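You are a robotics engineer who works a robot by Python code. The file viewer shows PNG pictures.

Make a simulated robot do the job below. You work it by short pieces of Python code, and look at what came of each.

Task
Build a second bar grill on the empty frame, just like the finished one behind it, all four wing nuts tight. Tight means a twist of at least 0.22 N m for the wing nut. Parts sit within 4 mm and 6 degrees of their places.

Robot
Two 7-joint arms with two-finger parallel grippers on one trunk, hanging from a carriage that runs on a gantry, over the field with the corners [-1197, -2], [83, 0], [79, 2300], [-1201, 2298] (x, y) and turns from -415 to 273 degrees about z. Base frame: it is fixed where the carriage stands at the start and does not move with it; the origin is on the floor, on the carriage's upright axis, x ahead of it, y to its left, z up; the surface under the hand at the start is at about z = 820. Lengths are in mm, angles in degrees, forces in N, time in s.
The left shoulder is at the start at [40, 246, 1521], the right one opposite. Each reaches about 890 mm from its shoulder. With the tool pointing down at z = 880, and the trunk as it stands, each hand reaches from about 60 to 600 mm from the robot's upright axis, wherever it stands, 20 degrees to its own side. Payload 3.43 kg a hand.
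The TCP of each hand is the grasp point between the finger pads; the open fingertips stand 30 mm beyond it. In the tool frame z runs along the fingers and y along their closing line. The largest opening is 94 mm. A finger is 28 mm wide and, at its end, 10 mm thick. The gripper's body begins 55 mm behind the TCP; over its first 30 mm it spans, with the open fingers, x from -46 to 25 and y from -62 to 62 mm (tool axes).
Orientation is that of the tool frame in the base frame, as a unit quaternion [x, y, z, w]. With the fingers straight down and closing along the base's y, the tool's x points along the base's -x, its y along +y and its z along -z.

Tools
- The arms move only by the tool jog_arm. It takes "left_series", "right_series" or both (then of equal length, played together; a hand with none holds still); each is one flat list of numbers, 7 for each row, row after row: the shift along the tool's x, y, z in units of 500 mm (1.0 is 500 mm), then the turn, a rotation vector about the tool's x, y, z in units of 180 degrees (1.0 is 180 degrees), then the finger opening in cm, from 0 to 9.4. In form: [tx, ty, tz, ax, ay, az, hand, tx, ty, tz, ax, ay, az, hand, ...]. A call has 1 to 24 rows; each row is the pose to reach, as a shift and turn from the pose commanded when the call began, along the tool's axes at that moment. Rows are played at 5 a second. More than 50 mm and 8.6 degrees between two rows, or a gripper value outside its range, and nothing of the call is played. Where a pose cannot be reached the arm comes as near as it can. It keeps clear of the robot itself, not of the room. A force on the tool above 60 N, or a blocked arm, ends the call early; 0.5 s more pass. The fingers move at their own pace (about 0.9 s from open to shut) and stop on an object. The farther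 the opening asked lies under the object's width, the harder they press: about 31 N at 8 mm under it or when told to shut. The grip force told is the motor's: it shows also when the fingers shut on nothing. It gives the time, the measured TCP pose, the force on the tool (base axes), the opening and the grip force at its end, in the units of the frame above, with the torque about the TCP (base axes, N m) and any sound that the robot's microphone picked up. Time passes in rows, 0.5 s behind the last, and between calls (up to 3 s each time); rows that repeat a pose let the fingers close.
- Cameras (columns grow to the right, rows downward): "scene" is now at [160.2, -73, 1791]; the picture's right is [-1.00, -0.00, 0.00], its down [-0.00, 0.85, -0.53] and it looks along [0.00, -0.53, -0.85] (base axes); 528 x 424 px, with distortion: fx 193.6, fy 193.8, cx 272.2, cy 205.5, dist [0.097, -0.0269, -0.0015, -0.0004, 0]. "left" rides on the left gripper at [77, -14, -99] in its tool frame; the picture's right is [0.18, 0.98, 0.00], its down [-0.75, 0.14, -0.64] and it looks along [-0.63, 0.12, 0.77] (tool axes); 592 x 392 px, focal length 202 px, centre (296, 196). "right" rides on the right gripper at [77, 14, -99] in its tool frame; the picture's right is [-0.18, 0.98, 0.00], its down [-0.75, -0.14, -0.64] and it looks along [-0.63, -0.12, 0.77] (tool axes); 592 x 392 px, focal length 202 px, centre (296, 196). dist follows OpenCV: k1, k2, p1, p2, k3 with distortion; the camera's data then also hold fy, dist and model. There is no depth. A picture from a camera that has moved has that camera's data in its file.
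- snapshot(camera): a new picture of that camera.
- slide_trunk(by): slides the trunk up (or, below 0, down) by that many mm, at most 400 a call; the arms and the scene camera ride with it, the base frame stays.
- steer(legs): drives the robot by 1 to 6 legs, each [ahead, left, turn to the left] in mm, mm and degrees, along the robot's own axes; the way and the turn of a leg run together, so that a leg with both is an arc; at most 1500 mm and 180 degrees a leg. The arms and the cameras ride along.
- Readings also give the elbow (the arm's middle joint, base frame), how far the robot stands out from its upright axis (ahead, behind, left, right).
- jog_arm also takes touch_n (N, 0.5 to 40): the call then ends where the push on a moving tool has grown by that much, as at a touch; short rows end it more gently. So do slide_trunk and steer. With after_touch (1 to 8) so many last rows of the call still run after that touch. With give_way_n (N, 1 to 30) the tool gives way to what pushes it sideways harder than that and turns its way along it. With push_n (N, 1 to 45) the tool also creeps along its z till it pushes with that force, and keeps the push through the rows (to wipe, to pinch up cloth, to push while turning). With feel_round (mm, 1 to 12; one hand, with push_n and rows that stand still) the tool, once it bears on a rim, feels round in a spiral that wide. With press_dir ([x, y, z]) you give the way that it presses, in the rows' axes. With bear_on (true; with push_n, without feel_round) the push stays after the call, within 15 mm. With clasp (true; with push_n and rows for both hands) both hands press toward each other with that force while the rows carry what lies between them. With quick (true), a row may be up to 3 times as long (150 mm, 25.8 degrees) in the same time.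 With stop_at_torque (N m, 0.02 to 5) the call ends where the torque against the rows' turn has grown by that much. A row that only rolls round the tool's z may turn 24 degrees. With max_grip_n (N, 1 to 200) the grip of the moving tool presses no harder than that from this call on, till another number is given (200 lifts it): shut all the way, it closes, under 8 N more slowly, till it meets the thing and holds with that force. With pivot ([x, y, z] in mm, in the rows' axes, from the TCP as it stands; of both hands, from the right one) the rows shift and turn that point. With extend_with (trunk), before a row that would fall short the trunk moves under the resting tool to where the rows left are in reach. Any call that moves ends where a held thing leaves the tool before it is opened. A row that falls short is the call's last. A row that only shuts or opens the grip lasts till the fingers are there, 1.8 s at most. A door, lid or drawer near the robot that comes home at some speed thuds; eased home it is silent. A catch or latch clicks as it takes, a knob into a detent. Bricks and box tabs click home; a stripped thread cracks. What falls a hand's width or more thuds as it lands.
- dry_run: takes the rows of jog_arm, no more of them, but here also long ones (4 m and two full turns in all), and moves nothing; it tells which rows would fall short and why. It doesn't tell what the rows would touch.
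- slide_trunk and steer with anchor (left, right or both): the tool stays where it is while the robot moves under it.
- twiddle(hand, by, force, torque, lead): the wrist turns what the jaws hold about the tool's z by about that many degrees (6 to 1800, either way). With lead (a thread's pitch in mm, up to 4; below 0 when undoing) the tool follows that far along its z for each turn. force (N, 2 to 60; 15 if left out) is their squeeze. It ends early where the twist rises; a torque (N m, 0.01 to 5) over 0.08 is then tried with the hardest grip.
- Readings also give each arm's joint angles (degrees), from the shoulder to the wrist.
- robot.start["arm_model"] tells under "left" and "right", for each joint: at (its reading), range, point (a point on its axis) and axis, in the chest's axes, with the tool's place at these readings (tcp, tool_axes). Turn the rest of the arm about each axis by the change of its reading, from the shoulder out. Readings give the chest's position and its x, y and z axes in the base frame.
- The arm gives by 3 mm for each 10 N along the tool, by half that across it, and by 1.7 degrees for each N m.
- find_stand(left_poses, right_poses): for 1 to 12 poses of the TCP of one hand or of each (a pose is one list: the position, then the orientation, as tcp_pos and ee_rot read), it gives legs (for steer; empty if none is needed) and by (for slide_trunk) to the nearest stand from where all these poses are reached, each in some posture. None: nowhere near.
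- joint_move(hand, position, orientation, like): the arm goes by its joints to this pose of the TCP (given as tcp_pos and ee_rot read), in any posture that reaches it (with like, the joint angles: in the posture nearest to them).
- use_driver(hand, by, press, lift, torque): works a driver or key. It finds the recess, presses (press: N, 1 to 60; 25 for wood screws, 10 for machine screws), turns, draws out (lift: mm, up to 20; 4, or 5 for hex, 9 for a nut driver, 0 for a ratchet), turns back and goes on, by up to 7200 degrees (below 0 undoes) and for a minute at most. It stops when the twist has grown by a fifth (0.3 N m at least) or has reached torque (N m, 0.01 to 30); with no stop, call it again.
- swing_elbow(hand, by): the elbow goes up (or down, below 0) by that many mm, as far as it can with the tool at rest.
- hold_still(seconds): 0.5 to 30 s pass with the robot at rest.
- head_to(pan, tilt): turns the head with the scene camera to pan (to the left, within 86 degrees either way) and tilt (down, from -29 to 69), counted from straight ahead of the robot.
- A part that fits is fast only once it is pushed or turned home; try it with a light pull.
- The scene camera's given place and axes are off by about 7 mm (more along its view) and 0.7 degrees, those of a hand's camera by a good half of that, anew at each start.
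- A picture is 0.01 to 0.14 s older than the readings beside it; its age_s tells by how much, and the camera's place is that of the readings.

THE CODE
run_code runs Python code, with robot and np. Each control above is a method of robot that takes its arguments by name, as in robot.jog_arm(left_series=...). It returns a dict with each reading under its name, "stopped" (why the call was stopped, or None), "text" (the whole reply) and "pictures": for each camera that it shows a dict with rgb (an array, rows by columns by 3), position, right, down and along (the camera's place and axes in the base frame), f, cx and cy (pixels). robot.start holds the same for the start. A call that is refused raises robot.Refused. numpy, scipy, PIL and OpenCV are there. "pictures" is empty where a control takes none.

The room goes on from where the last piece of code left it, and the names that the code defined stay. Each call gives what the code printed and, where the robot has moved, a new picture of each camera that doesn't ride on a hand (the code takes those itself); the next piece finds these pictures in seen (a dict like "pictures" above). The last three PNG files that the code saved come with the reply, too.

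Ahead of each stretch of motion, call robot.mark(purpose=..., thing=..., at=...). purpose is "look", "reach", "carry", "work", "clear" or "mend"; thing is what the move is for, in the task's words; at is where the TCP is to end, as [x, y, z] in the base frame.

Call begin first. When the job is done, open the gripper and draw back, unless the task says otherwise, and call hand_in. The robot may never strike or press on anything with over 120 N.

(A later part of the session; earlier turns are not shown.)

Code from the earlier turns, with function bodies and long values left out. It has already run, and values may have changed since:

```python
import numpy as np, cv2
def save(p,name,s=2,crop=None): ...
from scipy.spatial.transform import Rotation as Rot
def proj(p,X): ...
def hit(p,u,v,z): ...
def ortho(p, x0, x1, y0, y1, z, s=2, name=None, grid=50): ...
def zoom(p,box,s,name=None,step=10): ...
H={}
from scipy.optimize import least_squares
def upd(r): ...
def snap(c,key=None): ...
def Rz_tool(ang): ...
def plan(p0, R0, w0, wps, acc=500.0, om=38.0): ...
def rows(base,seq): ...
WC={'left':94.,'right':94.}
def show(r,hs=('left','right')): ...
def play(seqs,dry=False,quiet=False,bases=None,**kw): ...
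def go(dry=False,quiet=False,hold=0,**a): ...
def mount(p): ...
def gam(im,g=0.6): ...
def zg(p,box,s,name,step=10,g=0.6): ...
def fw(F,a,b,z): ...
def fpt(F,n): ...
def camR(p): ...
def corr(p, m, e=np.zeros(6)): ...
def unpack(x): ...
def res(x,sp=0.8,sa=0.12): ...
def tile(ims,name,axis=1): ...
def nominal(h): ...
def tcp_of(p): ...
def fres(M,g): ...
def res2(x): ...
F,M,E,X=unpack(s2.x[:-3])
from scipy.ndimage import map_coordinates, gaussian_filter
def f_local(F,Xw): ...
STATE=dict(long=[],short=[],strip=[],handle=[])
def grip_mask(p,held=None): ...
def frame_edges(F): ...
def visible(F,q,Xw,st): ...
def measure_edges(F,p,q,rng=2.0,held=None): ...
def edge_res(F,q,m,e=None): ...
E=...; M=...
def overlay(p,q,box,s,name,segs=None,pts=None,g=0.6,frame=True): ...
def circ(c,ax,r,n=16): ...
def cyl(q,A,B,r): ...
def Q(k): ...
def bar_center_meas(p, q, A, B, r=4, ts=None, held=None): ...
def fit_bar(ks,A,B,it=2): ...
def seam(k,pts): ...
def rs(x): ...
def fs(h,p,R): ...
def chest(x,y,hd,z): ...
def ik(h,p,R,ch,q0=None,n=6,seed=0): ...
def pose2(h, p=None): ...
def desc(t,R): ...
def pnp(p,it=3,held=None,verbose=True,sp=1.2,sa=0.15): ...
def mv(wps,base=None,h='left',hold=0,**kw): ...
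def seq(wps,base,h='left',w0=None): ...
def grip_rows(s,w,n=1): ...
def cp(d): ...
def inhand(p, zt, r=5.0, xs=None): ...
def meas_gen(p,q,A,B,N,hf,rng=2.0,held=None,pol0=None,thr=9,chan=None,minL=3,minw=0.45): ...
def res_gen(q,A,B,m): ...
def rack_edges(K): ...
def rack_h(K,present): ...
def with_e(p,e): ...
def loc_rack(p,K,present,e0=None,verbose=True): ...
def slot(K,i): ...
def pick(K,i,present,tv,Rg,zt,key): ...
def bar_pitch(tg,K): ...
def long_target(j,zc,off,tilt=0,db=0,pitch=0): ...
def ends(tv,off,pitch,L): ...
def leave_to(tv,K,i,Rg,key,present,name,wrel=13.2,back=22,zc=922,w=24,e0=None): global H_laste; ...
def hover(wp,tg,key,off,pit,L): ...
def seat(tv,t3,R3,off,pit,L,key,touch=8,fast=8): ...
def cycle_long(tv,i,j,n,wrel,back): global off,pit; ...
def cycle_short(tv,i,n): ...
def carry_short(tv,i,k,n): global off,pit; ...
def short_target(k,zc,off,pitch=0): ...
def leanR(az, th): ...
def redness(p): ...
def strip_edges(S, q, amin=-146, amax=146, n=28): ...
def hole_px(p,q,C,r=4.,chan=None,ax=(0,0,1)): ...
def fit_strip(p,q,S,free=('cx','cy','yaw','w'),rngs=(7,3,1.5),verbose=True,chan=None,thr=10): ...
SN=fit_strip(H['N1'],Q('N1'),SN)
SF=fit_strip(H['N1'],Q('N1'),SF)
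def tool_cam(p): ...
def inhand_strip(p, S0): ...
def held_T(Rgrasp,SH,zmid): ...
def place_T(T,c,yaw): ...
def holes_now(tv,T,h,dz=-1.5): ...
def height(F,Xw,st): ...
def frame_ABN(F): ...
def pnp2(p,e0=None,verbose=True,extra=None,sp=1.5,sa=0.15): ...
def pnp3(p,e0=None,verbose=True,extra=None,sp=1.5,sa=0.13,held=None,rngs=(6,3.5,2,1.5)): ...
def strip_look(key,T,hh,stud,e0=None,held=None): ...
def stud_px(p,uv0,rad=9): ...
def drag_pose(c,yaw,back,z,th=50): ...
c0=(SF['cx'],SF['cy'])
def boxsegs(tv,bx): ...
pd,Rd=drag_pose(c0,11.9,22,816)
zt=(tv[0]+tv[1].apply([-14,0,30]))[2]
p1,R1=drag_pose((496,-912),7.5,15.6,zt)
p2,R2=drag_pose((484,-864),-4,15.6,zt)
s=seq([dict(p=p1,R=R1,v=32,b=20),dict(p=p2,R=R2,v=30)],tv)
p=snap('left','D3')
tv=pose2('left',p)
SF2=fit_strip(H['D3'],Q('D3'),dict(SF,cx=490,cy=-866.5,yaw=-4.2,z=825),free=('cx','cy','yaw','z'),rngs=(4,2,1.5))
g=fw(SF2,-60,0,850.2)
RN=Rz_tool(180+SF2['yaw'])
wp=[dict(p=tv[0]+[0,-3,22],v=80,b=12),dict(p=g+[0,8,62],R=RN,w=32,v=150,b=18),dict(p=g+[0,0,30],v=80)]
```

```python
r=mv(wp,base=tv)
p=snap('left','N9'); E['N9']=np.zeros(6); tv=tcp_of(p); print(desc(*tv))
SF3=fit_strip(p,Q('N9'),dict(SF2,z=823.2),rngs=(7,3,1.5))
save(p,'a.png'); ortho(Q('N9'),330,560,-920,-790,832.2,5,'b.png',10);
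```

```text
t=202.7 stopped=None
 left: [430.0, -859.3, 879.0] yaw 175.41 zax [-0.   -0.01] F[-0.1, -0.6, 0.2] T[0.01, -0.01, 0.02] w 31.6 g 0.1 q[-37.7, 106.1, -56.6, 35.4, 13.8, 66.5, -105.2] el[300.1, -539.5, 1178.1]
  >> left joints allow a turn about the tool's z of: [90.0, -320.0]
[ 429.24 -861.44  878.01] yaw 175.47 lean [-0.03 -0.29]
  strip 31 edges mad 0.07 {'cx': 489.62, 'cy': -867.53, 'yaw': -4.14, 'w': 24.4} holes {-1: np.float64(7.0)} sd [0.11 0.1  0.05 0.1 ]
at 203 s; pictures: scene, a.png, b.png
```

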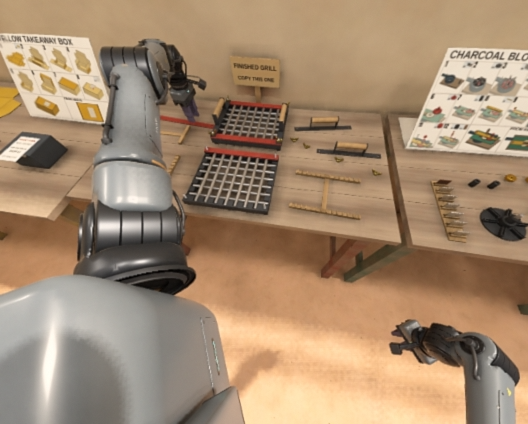

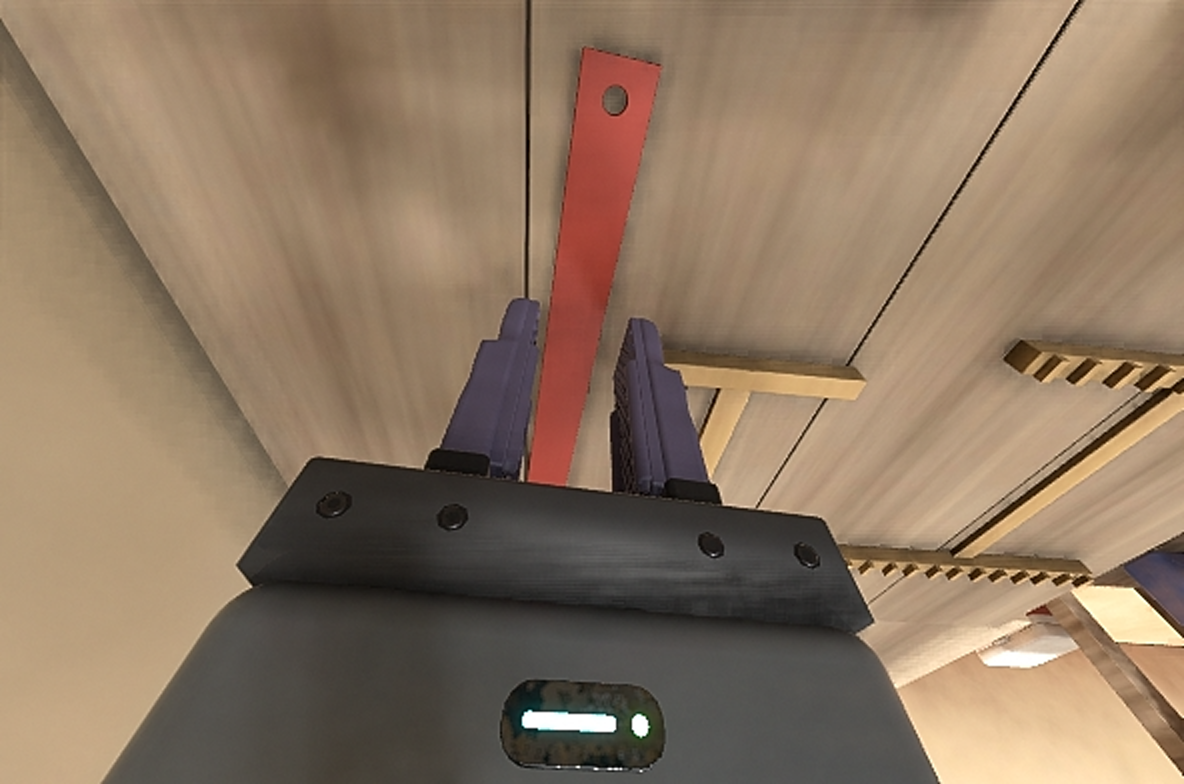

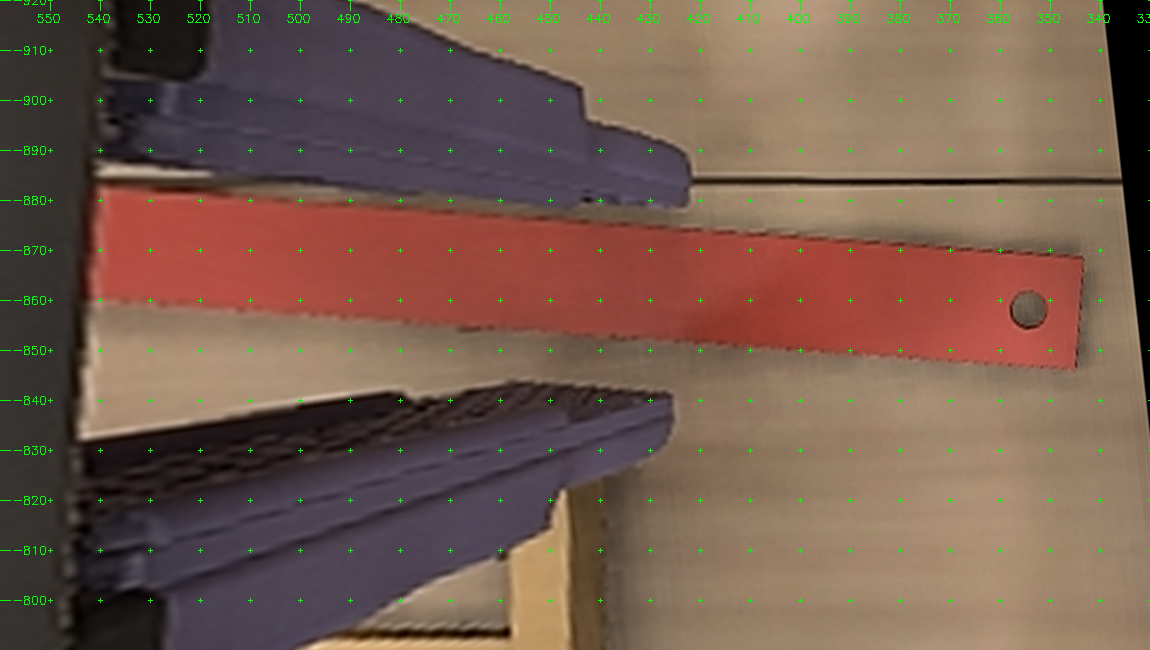

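```python
g=fw(SF3,-59,0,850.2); RN=Rz_tool(180+SF3['yaw'])
s=seq([dict(p=g+[0,0,14],R=RN,v=25),dict(p=g+[0,0,4],v=25),dict(p=g-[0,0,4],v=7)],tv)
r=play({'left':s},bases={'left':tv},touch_n=2.5)
p=snap('left','N10'); tv=pose2('left',p); print(desc(*tv))
S_,q=inhand_strip(p,dict(SN,cx=-59,cy=0,yaw=0,z=-27,w=24))
if r['stopped'] and tv[0][2]<853 and abs(S_['cy'])<3.2:
    r=play({'left':[(tv[0],tv[1],WC['left']),(tv[0],tv[1],0)]},bases={'left':tv},push_n=2)
    p=snap('left','N11'); print(desc(*tcp_of(p))); SH,q=inhand_strip(p,dict(S_,cy=0,yaw=0))
ortho(q,-60,100,-30,30,-27,8,'a.png',10);
```

```text
t=205.3 stopped=stopped in row 10 (left hand): the force on the tool changed by as much as was asked; the commanded pose now lies on the row's line, as far along as the tool got
 left: [431.3, -862.6, 849.6] yaw 175.99 zax [-0.  0.] F[-0.5, 0.4, 0.2] T[-0.02, 0.01, 0.01] w 32.4 g 0.0 q[-53.4, 102.0, -40.0, 29.0, 10.8, 68.0, -106.9] el[303.8, -541.4, 1147.7]
  >> left joints allow a turn about the tool's z of: [80.0, -310.0] | stopped in row 10 (left hand): the force on the tool changed by as much as was asked; the commanded pose now lies on the row's line, as far along as the tool got
[ 430.81 -863.1   850.2 ] yaw 176.00 lean [-0.2   0.18]
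  strip 29 edges mad 0.07 {'cx': -58.93, 'cy': -0.89, 'yaw': -0.03, 'w': 24.41} holes {1: np.float64(7.0)} sd [0.1  0.09 0.05 0.09]
t=206.6 stopped=None
 left: [431.3, -862.5, 849.6] yaw 175.99 zax [-0.  0.] F[-0.6, 2.1, 3.3] T[0.01, -0.06, 0.03] w 23.6 g 31.2 q[-53.2, 102.0, -40.3, 29.2, 10.9, 67.9, -106.8] el[303.1, -542.9, 1147.5]
  >> left joints allow a turn about the tool's z of: [80.0, -310.0]
[ 430.41 -863.52  850.78] yaw 176.03 lean [-0.11  0.21]
  strip 17 edges mad 0.04 {'cx': -59.08, 'cy': -0.2, 'yaw': 0.26, 'w': 24.38} holes {1: np.float64(7.0)} sd [0.11 0.14 0.07 0.1 ]
at 207 s; pictures: scene, a.png
```

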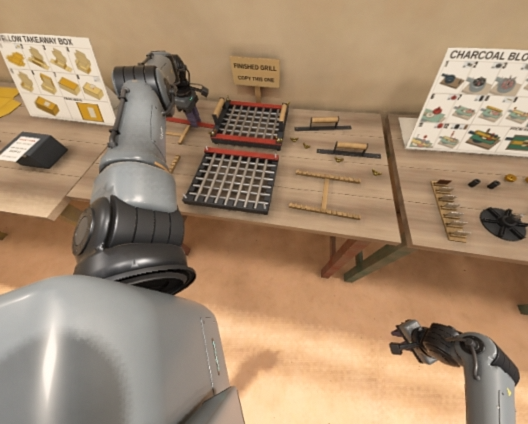

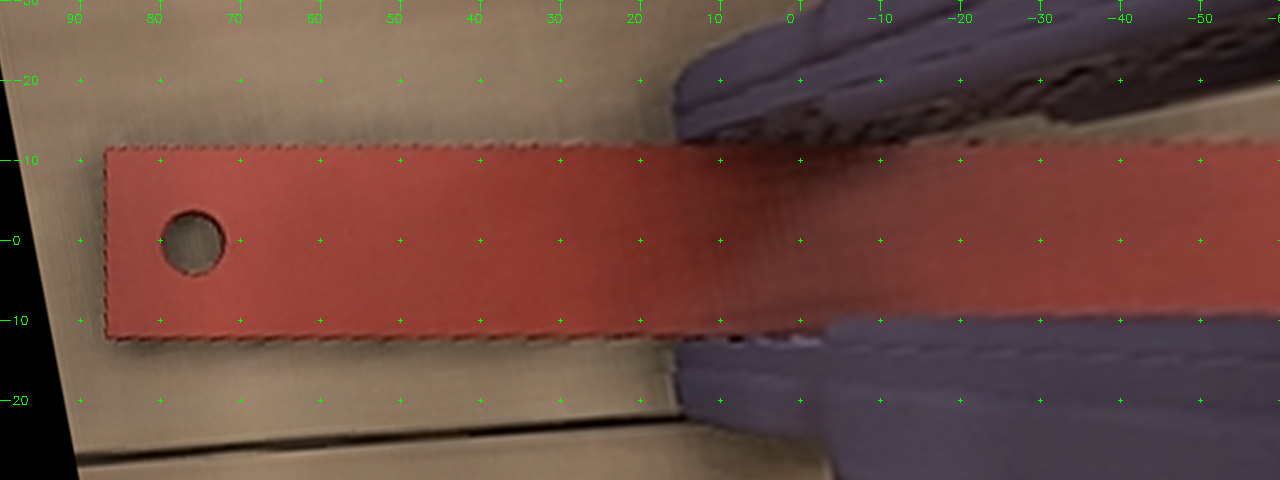

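```python
tv=pose2('left',H['N11']); Rgr=tv[1]
robot.mark(purpose="carry", thing="far red strip, to the front studs", at=list(map(float,fw(F,-59,112,884.5))))
r=mv([dict(p=tv[0]+[0,0,35],v=60)],base=tv); CMD=[tv[0]+[0,0,35],tv[1]]
p=snap('left','N12'); SH,q=inhand_strip(p,SH)
ortho(q,-60,100,-30,30,-27,8,'a.png',10); sc=snap('scene'); zoom(sc,(130,70,250,160),9,'b.png');
ch=chest(75,0,-147.85,1306)
for nm,p_,R in [('mid',[330,-600,935],Rz_tool(180)),('plN',[114,-457,884],Rz_tool(180)),('plNh',[114,-457,932],Rz_tool(180))]:
    print(nm,ik('left',p_,R,ch,[-7,125,-40,108,-37,29,-99],3))
```

```text
t=207.9 stopped=None
 left: [432.7, -863.0, 883.7] yaw 175.99 zax [-0.01  0.  ] F[0.2, 0.0, -1.9] T[0.03, 0.09, 0.01] w 23.6 g 31.1 q[-38.9, 105.0, -54.9, 32.4, 14.0, 69.2, -104.5] el[305.6, -541.6, 1172.7]
  >> left joints allow a turn about the tool's z of: [90.0, -320.0]
  strip 17 edges mad 0.08 {'cx': -59.04, 'cy': 0.05, 'yaw': 0.16, 'w': 24.4} holes {1: np.float64(7.3)} sd [0.08 0.15 0.07 0.11]
mid (np.float64(0.0), array([   2.,  123.,  -79.,  112.,  -11.,   12., -118.]), array([ 330., -484., 1467.]))
plN (np.float64(0.0), array([  1.,  96., -45., 133., -51., -23., -90.]), array([ 334., -529., 1322.]))
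plNh (np.float64(0.0), array([ -1., 106., -39., 139., -50., -17., -84.]), array([ 326., -524., 1379.]))
at 208 s; pictures: scene, a.png, b.png
```

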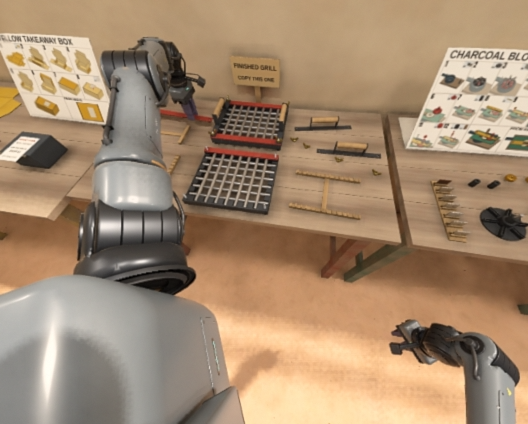

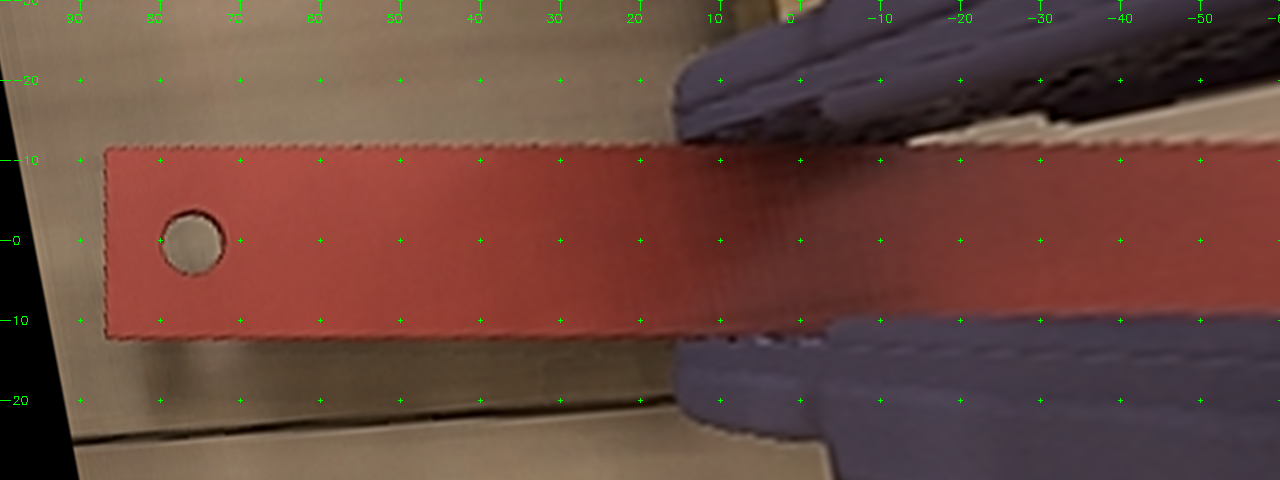

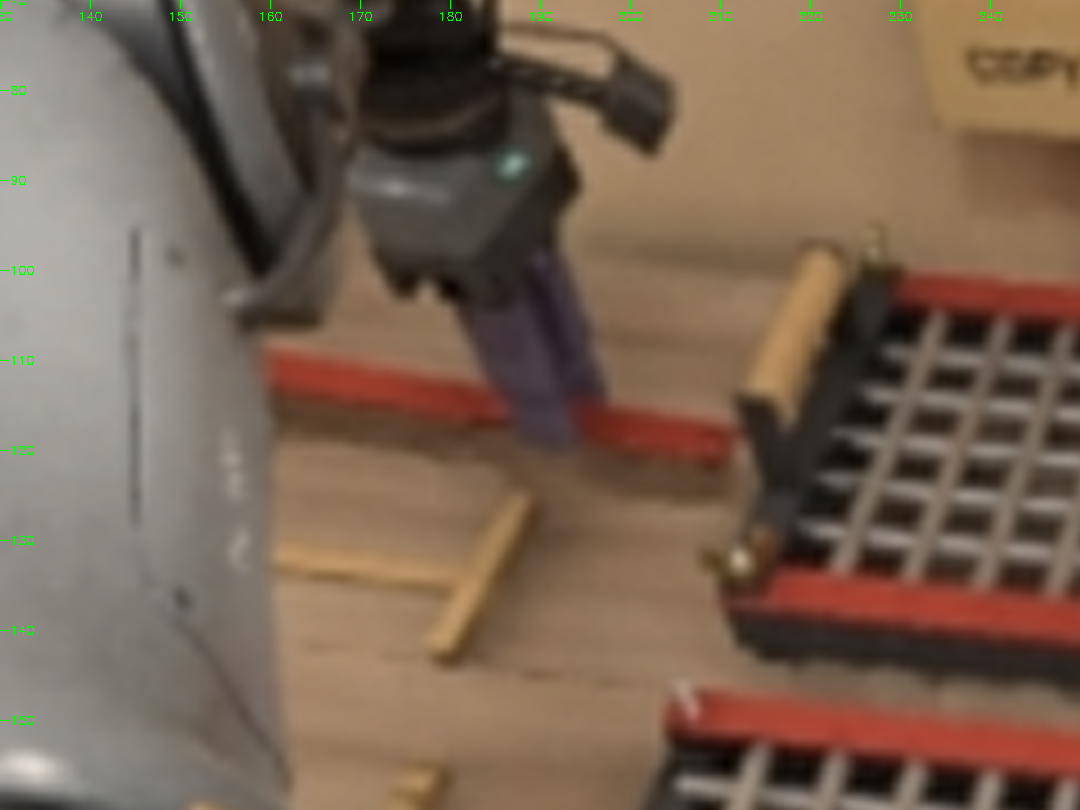

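```python
TS=held_T(Rgr,SH,28.5); HELD_STRIP=[((-206,87),(-11,11),(27,30))]
t,R=place_T(TS,fw(F,0,112,884),F['yaw']+180)
mid=np.array([410,-660,934.])
r=mv([dict(p=[CMD[0][0],CMD[0][1]+30,934],v=120,b=20),dict(p=mid,R=R,v=170)],base=tuple(CMD))
r=upd(robot.slide_trunk(by=205,anchor='left')); show(r,['left']); print(r['chest position'])
p=snap('left','N13'); SH2,q=inhand_strip(p,SH); tv=pose2('left',p); print(desc(*tv))
wp=[dict(p=[t[0],t[1],934],R=R,v=180,b=14),dict(p=t,v=50)]
mv(wp+[dict(p=t-[0,0,30])],base=tv,dry=True);
```

```text
t=210.2 stopped=None
 left: [408.5, -658.8, 932.9] yaw -180.00 zax [-0.    0.01] F[0.3, -0.8, -2.1] T[0.0, 0.1, -0.03] w 23.6 g 31.0 q[-17.7, 141.4, -90.0, 100.7, 22.9, 38.7, -107.5] el[235.3, -469.1, 1368.8]
  >> left joints allow a turn about the tool's z of: [80.0, -330.0]
t=213.7 stopped=None
 left: [409.1, -659.4, 932.1] yaw -180.00 zax [-0.    0.01] F[-0.4, 0.1, -2.7] T[0.01, 0.13, 0.01] w 23.6 g 30.5 q[-25.5, 114.6, -74.7, 90.0, 12.3, 22.3, -111.1] el[292.7, -530.8, 1440.2]
[75.5, 2.1, 1339.4]
  strip 17 edges mad 0.06 {'cx': -59.05, 'cy': -0.1, 'yaw': 0.19, 'w': 24.17} holes {1: np.float64(7.3)} sd [0.14 0.14 0.07 0.1 ]
[ 409.45 -659.72  931.92] yaw 179.94 lean [-0.06  0.29]
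every row is in reach
at 214 s; pictures: scene
```

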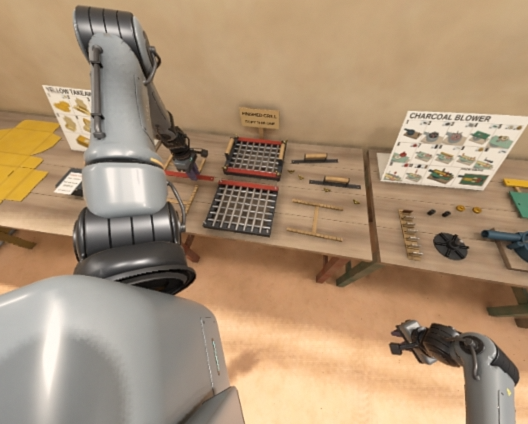

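```python
r=mv(wp,base=tv)
tv=strip_look('N14',TS,135,(-135,112))
```

```text
t=216.9 stopped=None
 left: [112.8, -457.4, 911.8] yaw -180.00 zax [-0.01  0.  ] F[-0.1, 0.3, -2.2] T[0.01, 0.1, -0.02] w 23.6 g 31.0 q[-43.0, 115.6, -16.3, 133.1, -27.6, -20.0, -84.5] el[236.4, -554.6, 1420.9]
  >> left joints allow a turn about the tool's z of: [90.0, -260.0]
  pnp3 [0, 0, 3] edges, mad 0.08 px e [ 0.   -0.42  0.09 -0.01  0.01  0.01] sd [1.5  0.7  1.18 0.12]
[ 112.19 -457.09  912.05] yaw -180.00 lean [-0.41  0.02]
[[-136.49  111.6   882.35]
 [ 133.5   111.84  881.28]]
at 217 s; pictures: scene, a.png
```

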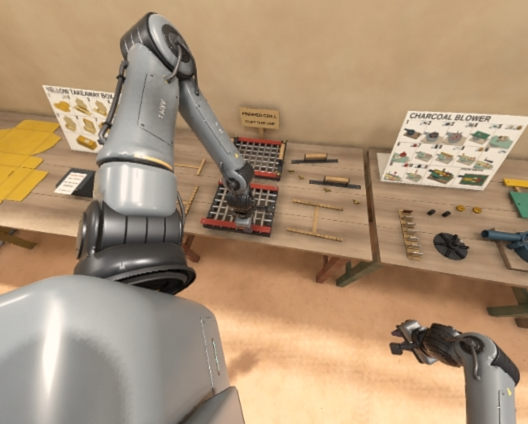

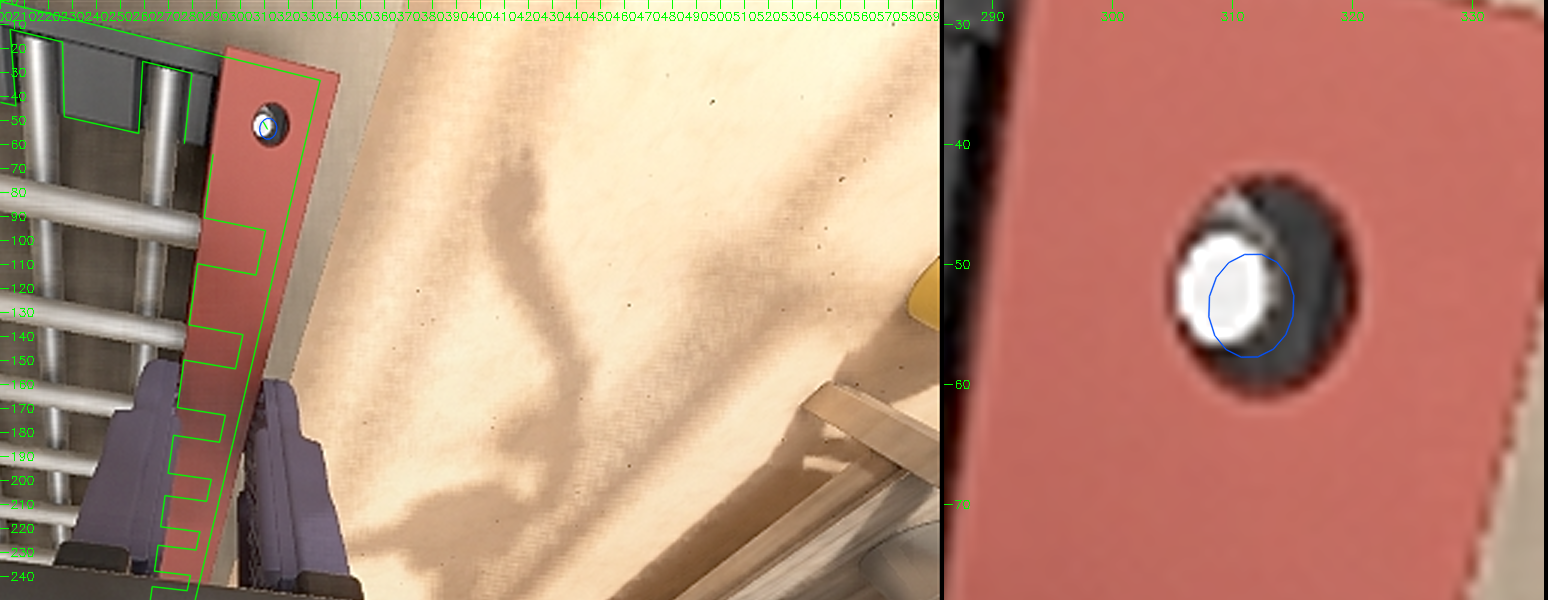

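```python
def table_edge(p,q,y0=-417.5,xs=(-300,600),rng=5):
    c=np.arange(xs[0],xs[1],15.); A=np.stack([c,0*c+y0,0*c+820.2],1);B=A+[15,0,0];N=np.tile([0,-1.,0],(len(c),1))
    hf=lambda Y: height(F,Y,cp(STATE))
    im=p['rgb'].astype(float); ch=im[...,0]
    m=meas_gen(p,q,A,B,N,hf,rng,pol0=-1,thr=12,chan=ch)
    pts=np.array([hit(q,u,v,820.2) for u,v in m[:,2:4]])
    s=least_squares(lambda x: pts[:,1]-x[0]-x[1]*(pts[:,0]-150),[y0,0],loss='cauchy',f_scale=0.3)
    return len(pts),s.x[0].round(2),np.degrees(s.x[1]).round(3),pts[:,0].min().round(),pts[:,0].max().round(),np.median(np.abs(s.fun)).round(2)
print('L2',table_edge(H['L2'],Q('L2'),-416)); print('L3',table_edge(H['L3'],Q('L3'),-416))
p=H['N14']; uv,ar=stud_px(p,(310,52),8); print(uv,ar)
tv=pnp3(p,extra=[(fw(F,-135,112,876),uv)],rngs=(3,2,1.5)); print(desc(*tv)); print(holes_now(tv,TS,135))
q=corr(p,M['left'],p['e']); print('N14',table_edge(p,q,-416))
overlay(p,q,(0,0,400,250),3.3,'a.png',circ(fw(F,-135,112,876),[0,0,1],2),g=0.8);
```

```text
L2 (16, np.float64(-419.73), np.float64(0.187), np.float64(127.0), np.float64(351.0), np.float64(0.07))
L3 (25, np.float64(-419.56), np.float64(0.079), np.float64(36.0), np.float64(398.0), np.float64(0.07))
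[309.13  52.06] 48.196078431372555
  pnp3 [0, 0, 1] edges, mad 0.17 px e [ 0.26  0.99  0.64  0.   -0.02 -0.02] sd [0.31 0.36 1.06 0.13]
[ 112.51 -455.69  912.64] yaw 179.98 lean [-0.37  0.03]
[[-136.16  113.03  882.9 ]
 [ 133.84  113.17  881.99]]
N14 (7, np.float64(-419.7), np.float64(-0.178), np.float64(22.0), np.float64(112.0), np.float64(0.04))
at 217 s; pictures: a.png
```

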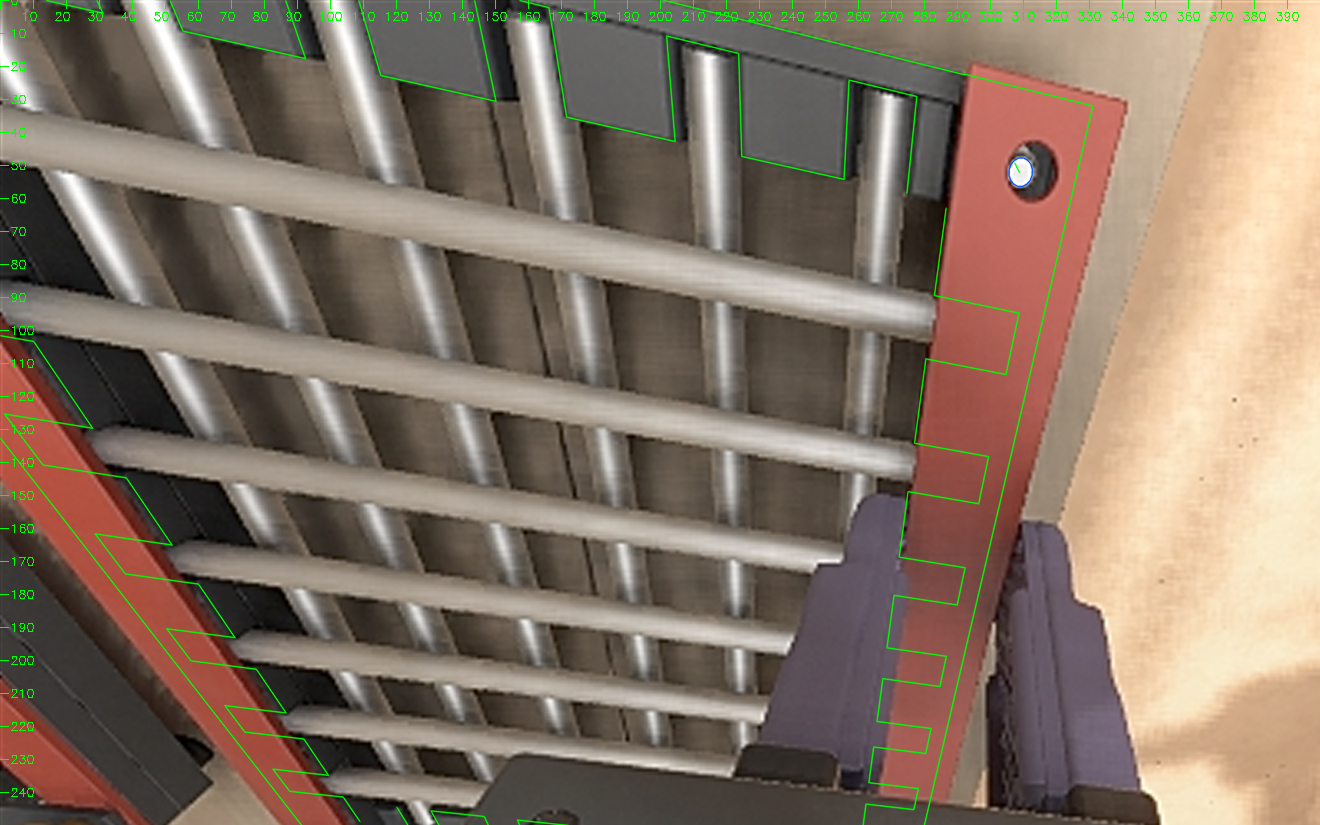

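```python
def seam_line(p,q,y0,xs=(-300,600),st=None,rng=4):
    g=p['rgb'].astype(float).mean(2); gm=grip_mask(p,p.get('held')); pts=[]; st=st or p.get('st',dict(long=[],short=[],strip=[],handle=[]))
    for x in np.arange(xs[0],xs[1],2.):
        o=np.arange(-rng,rng+.01,0.1); Xw=np.stack([x+0*o,y0+o,820.2+0*o],1)
        if ((Xw-q['position'])@q['along']).min()<30: continue
        G=proj(q,Xw)
        if G.min()<1 or G[:,0].max()>590 or G[:,1].max()>390 or gm[G[:,1].astype(int),G[:,0].astype(int)].any(): continue
        d=q['position']-Xw[::10]; d=d/d[:,2:3]; ok=True
        for t in np.arange(10,45,2.):
            Y=Xw[::10]+d*t; a,b=f_local(F,Y); h=height(F,Y,st)
            for j in st['long']: h=np.where((np.abs(b-(2.5-j)*34)<5)&(np.abs(a)<141)&(Y[:,2]>834),np.maximum(h,844.5),h)
            if (h>Y[:,2]).any(): ok=False;break
        if not ok: continue
        pr=map_coordinates(g,[G[:,1],G[:,0]],order=1); base=np.linspace(pr[:5].mean(),pr[-5:].mean(),len(pr)); dd=base-pr
        if dd.max()<10: continue
        w=np.clip(dd-0.5*dd.max(),0,None); pts.append((x,y0+(o*w).sum()/w.sum()))
    pts=np.array(pts)
    if len(pts)<5: return None
    s=least_squares(lambda x: pts[:,1]-x[0]-x[1]*(pts[:,0]-150),[y0,0],loss='cauchy',f_scale=0.3)
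    return len(pts),s.x[0].round(2),np.degrees(s.x[1]).round(3),pts[:,0].min().round(),pts[:,0].max().round(),np.median(np.abs(s.fun)).round(2)
def QE(k): return corr(H[k],M[H[k]['cam']],H[k]['e'] if 'e' in H[k] else E[k])
for k in['L2','L3','R4','R3','P0','P1']: print(k,'seam',seam_line(H[k],QE(k),-573.5))
for k in['P0','PS4','PH4']: print(k,'edge',table_edge(H[k],QE(k),-419.5))
p=H['N14']; q=QE('N14'); print('N14 seam',seam_line(p,q,-573.5,rng=3),'edge',table_edge(p,q,-419.5,rng=3))
S_=fit_strip(p,q,dict(SN,cx=F['cx']+0.2,cy=F['cy']-112,yaw=0.12,z=857.3,w=24),free=('cy','yaw','w'),rngs=(3,1.5))
ortho(q,15,160,-700,-410,849.4,4.3,'a.png',10);
```

```text
L2 seam (333, np.float64(-574.39), np.float64(0.085), np.float64(-242.0), np.float64(598.0), np.float64(0.35))
L3 seam (150, np.float64(-573.91), np.float64(0.051), np.float64(-290.0), np.float64(598.0), np.float64(0.22))
R4 seam (217, np.float64(-574.04), np.float64(0.088), np.float64(-300.0), np.float64(256.0), np.float64(0.07))
R3 seam (200, np.float64(-573.72), np.float64(0.041), np.float64(-300.0), np.float64(208.0), np.float64(0.11))
P0 seam (98, np.float64(-573.86), np.float64(0.097), np.float64(92.0), np.float64(286.0), np.float64(0.07))
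P1 seam (48, np.float64(-574.0), np.float64(0.165), np.float64(178.0), np.float64(272.0), np.float64(0.04))
P0 edge (11, np.float64(-419.3), np.float64(-0.027), np.float64(97.0), np.float64(247.0), np.float64(0.05))
PS4 edge (12, np.float64(-419.76), np.float64(0.006), np.float64(83.0), np.float64(246.0), np.float64(0.03))
PH4 edge (13, np.float64(-419.46), np.float64(-0.067), np.float64(67.0), np.float64(248.0), np.float64(0.04))
N14 seam (29, np.float64(-574.25), np.float64(0.012), np.float64(52.0), np.float64(210.0), np.float64(0.05)) edge (7, np.float64(-419.67), np.float64(-0.157), np.float64(23.0), np.float64(112.0), np.float64(0.05))
  strip 27 edges mad 0.23 {'cy': -684.04, 'yaw': -0.22, 'w': 24.74} holes {1: np.float64(5.6)} sd [0.18 0.12 0.34]
at 217 s; pictures: a.png
```

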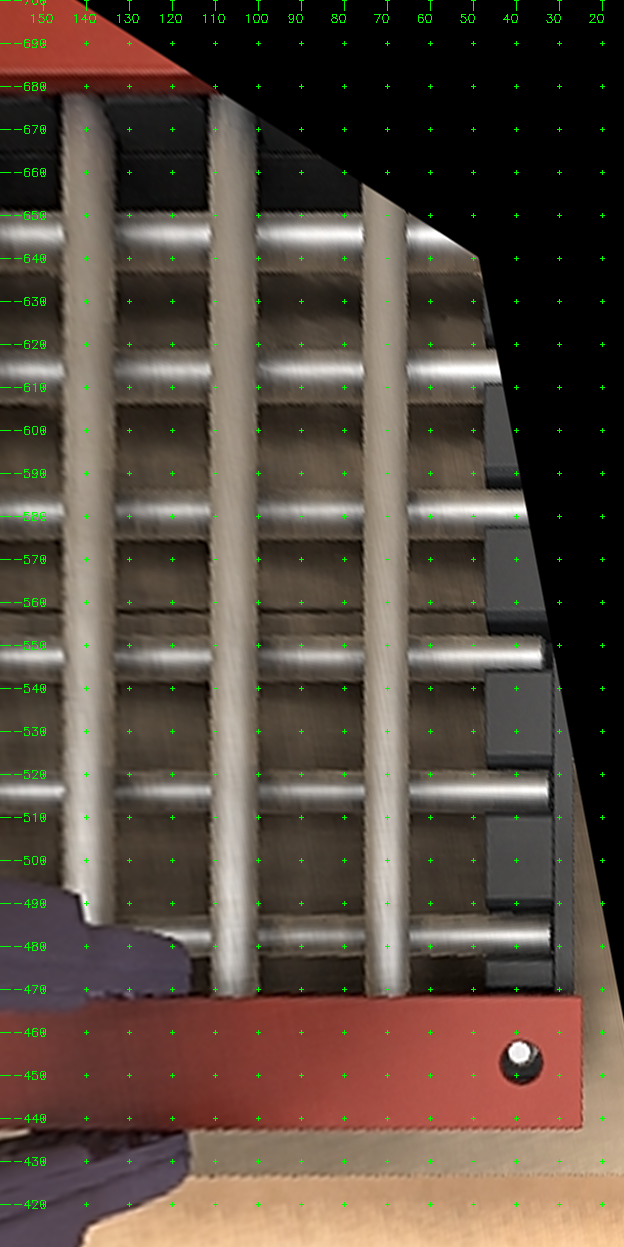

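```python
tv=(tv[0]+[0,0.13,0],Rot.from_euler('z',0.1,degrees=True)*tv[1])
t,R=place_T(TS,fw(F,0,112,880.5),F['yaw']+180)
r=mv([dict(p=t,R=R,v=12)],base=tv)
def look2(key,T,hh,stud,uv0,held=None,rad=8):
    p=snap('left',key); p['held']=held or HELD_STRIP; p['st']=cp(STATE); uv,ar=stud_px(p,uv0,rad); uv,ar=stud_px(p,uv,6.5); print('stud',uv,ar)
    tv=pnp3(p,extra=[(fw(F,*stud,876),uv)],rngs=(3,2,1.5)); print(desc(*tv)); print(holes_now(tv,T,hh))
    q=corr(p,M['left'],p['e']); st=circ(fw(F,*stud,876),[0,0,1],2); u,v=int(uv[0]),max(int(uv[1]),25)
    tile([overlay(p,q,(0,0,592,250),1.7,None,st,g=0.8),overlay(p,q,(u-25,v-25,u+25,v+25),9,None,st,g=0.8,frame=False)],'a.png')
    print('seam',seam_line(p,q,-574,rng=3),'edge',table_edge(p,q,-419.5,rng=3) if stud[1]>0 else ''); return tv
tv=look2('N15',TS,135,(-135,112),(312,52))
```

```text
t=217.5 stopped=None
 left: [115.1, -456.8, 909.0] yaw 179.89 zax [-0.  0.] F[-0.2, -0.1, -2.4] T[0.0, 0.12, 0.01] w 23.6 g 31.3 q[-43.8, 115.3, -15.8, 132.6, -27.8, -19.9, -84.6] el[240.4, -553.3, 1419.5]
  >> left joints allow a turn about the tool's z of: [90.0, -260.0]
stud [311.06  49.02] 52.247058823529414
  pnp3 [0, 1, 2] edges, mad 0.20 px e [-0.27  0.3  -0.03  0.01  0.    0.  ] sd [0.33 0.34 0.7  0.13]
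[ 114.17 -456.33  908.47] yaw 179.87 lean [-0.11  0.2 ]
[[-134.36  112.62  878.37]
 [ 135.64  112.25  878.7 ]]
seam (30, np.float64(-573.0), np.float64(-0.062), np.float64(52.0), np.float64(210.0), np.float64(0.11)) edge (5, np.float64(-419.92), np.float64(-0.169), np.float64(52.0), np.float64(112.0), np.float64(0.1))
at 218 s; pictures: scene, a.png
```

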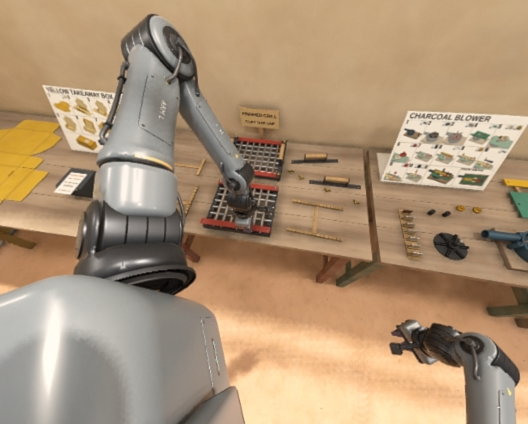

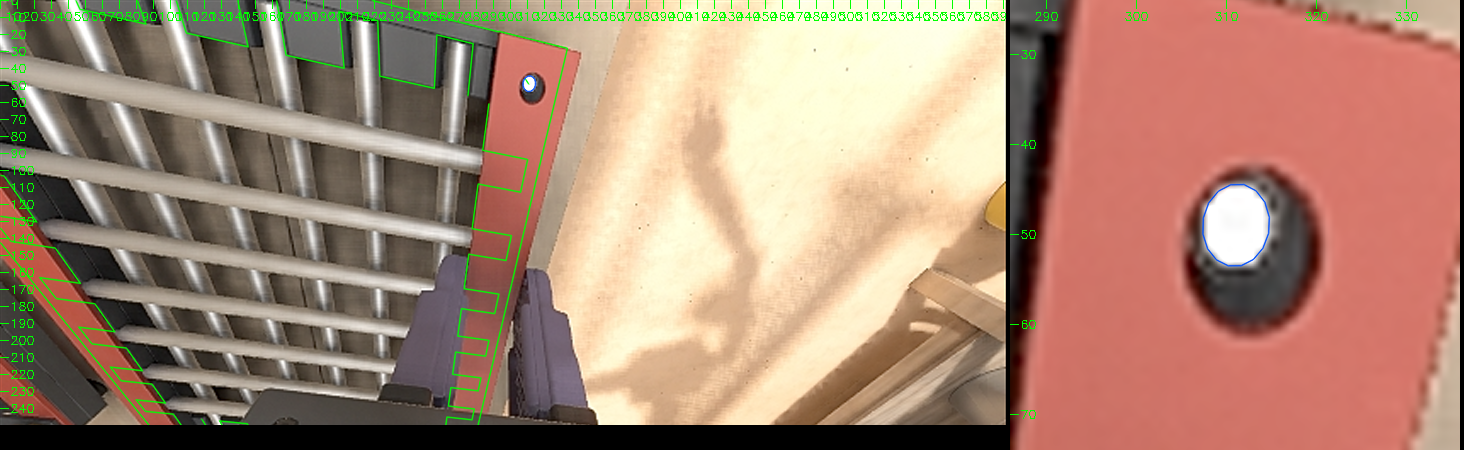

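```python
t=tv[0]+[-0.5,-0.7,-8.5]
r=mv([dict(p=tv[0]+[-0.5,-0.7,-1.5],v=8),dict(p=t,v=12)],base=tv,touch_n=4); CMD=[t,tv[1]]
p=snap('left','N16'); SH2,qq=inhand_strip(p,SH); zg(p,(280,15,360,85),8,'a.png',g=0.8); sc=snap('scene'); zoom(sc,(190,190,290,250),11,'b.png');
```

```text
t=219.0 stopped=stopped in row 5 (left hand): the force on the tool changed by as much as was asked; the commanded pose now lies on the row's line, as far along as the tool got
 left: [113.6, -458.0, 906.7] yaw 179.89 zax [-0.    0.01] F[0.2, 0.4, -0.9] T[0.02, 0.22, -0.02] w 23.6 g 31.1 q[-44.6, 114.8, -15.1, 131.8, -27.9, -19.7, -85.2] el[240.5, -553.2, 1416.2]
  >> left joints allow a turn about the tool's z of: [90.0, -260.0] | stopped in row 5 (left hand): the force on the tool changed by as much as was asked; the commanded pose now lies on the row's line, as far along as the tool got
  strip 17 edges mad 0.11 {'cx': -58.99, 'cy': 0.06, 'yaw': 0.19, 'w': 24.76} holes {1: np.float64(6.2)} sd [0.07 0.16 0.08 0.13]
at 219 s; pictures: scene, a.png, b.png
```

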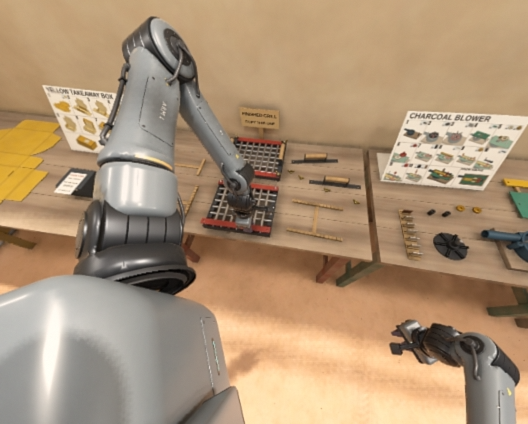

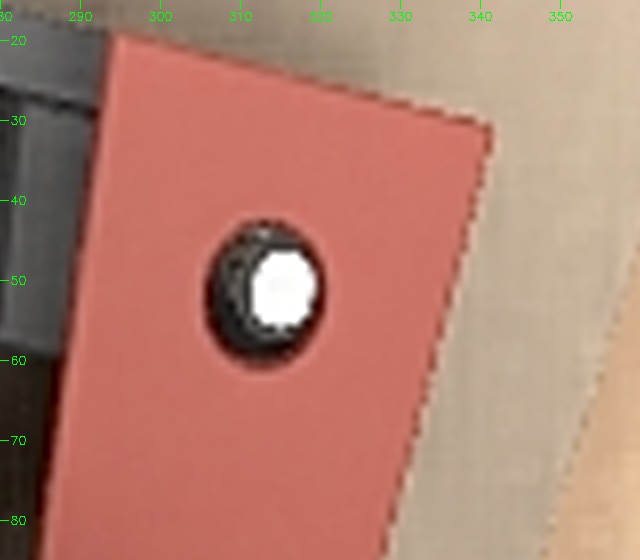

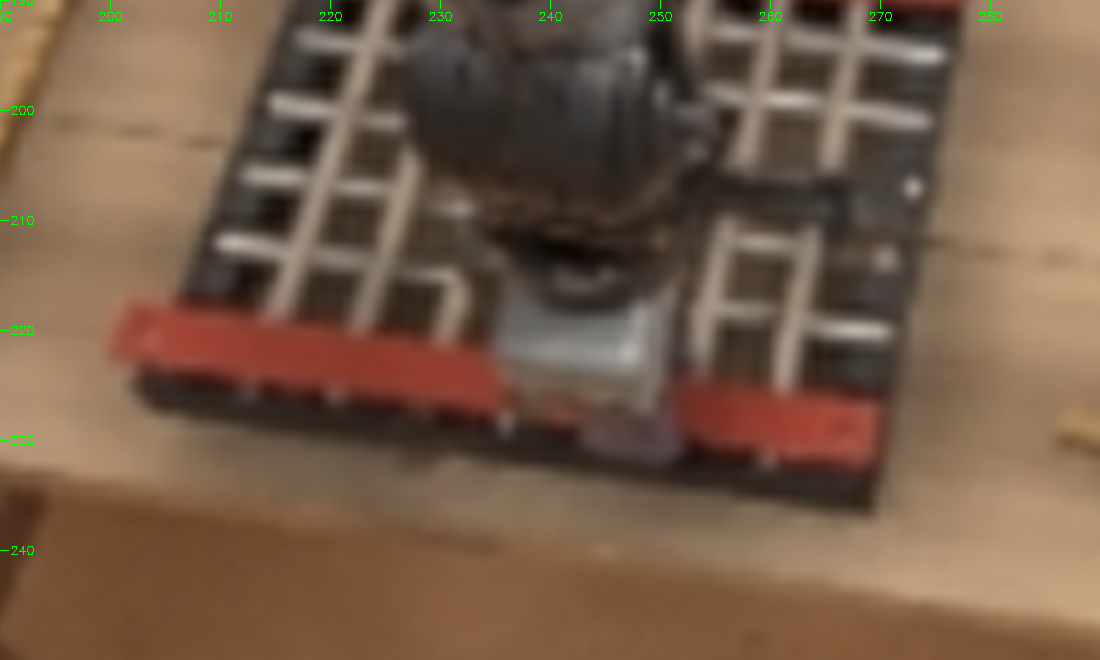

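```python
p=H['N16']; uv,_=stud_px(p,(315,51),6.5); p['held']=HELD_STRIP; p['st']=cp(STATE)
tv=pnp3(p,extra=[(fw(F,-135,112,876),uv)],rngs=(3,2,1.5)); print(holes_now(tv,TS,135))
r=mv([dict(p=tv[0]+[0,0.9,0.2],v=8)],base=tv)
tv=look2('N17',TS,135,(-135,112),(313,51))
```

```text
pnp3 [0, 0, 1] edges, mad 0.20 px e [ 0.79  0.99  0.77  0.   -0.04 -0.02] sd [0.3  0.36 1.04 0.13]
[[-134.76  110.32  876.82]
 [ 135.24  110.15  877.68]]
t=219.5 stopped=None
 left: [113.4, -458.4, 907.0] yaw 179.89 zax [-0.  0.] F[-0.4, 0.3, -2.2] T[0.0, 0.12, 0.0] w 23.6 g 30.7 q[-44.5, 114.8, -15.2, 132.1, -27.9, -20.1, -85.1] el[240.5, -553.2, 1416.2]
  >> left joints allow a turn about the tool's z of: [90.0, -260.0]
stud [313.73  49.3 ] 56.760784313725495
numpy/_core/fromnumeric.py:3860: RuntimeWarning: Mean of empty slice.
  return _methods._mean(a, axis=axis, dtype=dtype,
numpy/_core/_methods.py:144: RuntimeWarning: invalid value encountered in scalar divide
  ret = ret.dtype.type(ret / rcount)
  pnp3 [0, 0, 0] edges, mad nan px e [ 1.24  1.02  0.16  0.02 -0.02 -0.  ] sd [0.33 0.35 1.49 0.13]
[ 114.45 -457.47  906.14] yaw 179.94 lean [-0.12  0.17]
[[-134.09  111.37  876.06]
 [ 135.91  111.32  876.35]]
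seam (28, np.float64(-573.51), np.float64(0.067), np.float64(52.0), np.float64(210.0), np.float64(0.09)) edge (5, np.float64(-419.73), np.float64(-0.118), np.float64(52.0), np.float64(112.0), np.float64(0.03))
at 220 s; pictures: scene, a.png
```

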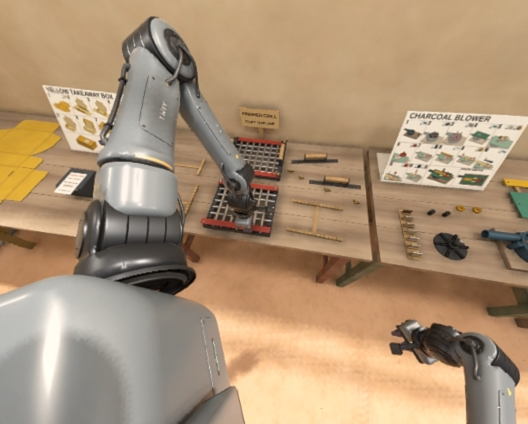

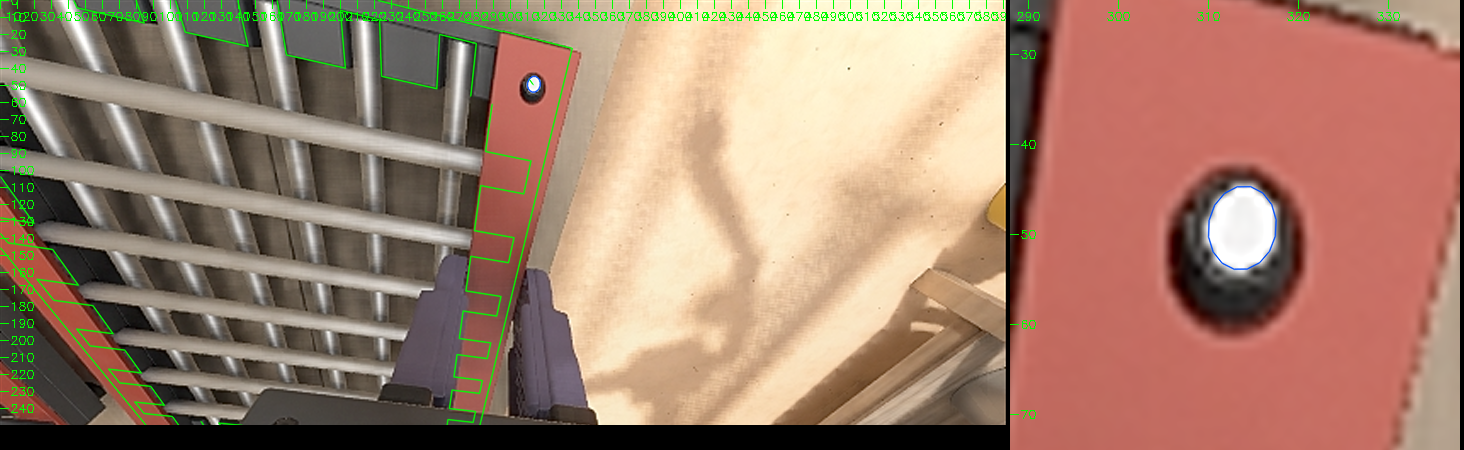

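```python
t=tv[0]+[-0.6,0.9,-7]
r=mv([dict(p=tv[0]+[-0.6,0.9,-1.0],v=8),dict(p=t,v=10)],base=tv,touch_n=4); CMD=[t,tv[1]]
p=snap('left','N18'); SH2,qq=inhand_strip(p,SH); zg(p,(280,15,360,85),8,'a.png',g=0.8); sc=snap('scene'); zoom(sc,(190,190,290,250),11,'b.png');
```

```text
t=221.0 stopped=None
 left: [114.9, -456.9, 899.1] yaw 179.89 zax [-0.  0.] F[0.1, 0.1, -1.7] T[0.01, 0.1, 0.02] w 23.6 g 31.0 q[-46.9, 113.7, -13.3, 131.2, -28.1, -20.6, -85.6] el[239.8, -555.9, 1406.2]
  >> left joints allow a turn about the tool's z of: [90.0, -260.0]
  strip 17 edges mad 0.04 {'cx': -58.63, 'cy': 0.07, 'yaw': 0.22, 'w': 24.88} holes {1: np.float64(6.0)} sd [0.07 0.14 0.07 0.11]
at 221 s; pictures: scene, a.png, b.png
```

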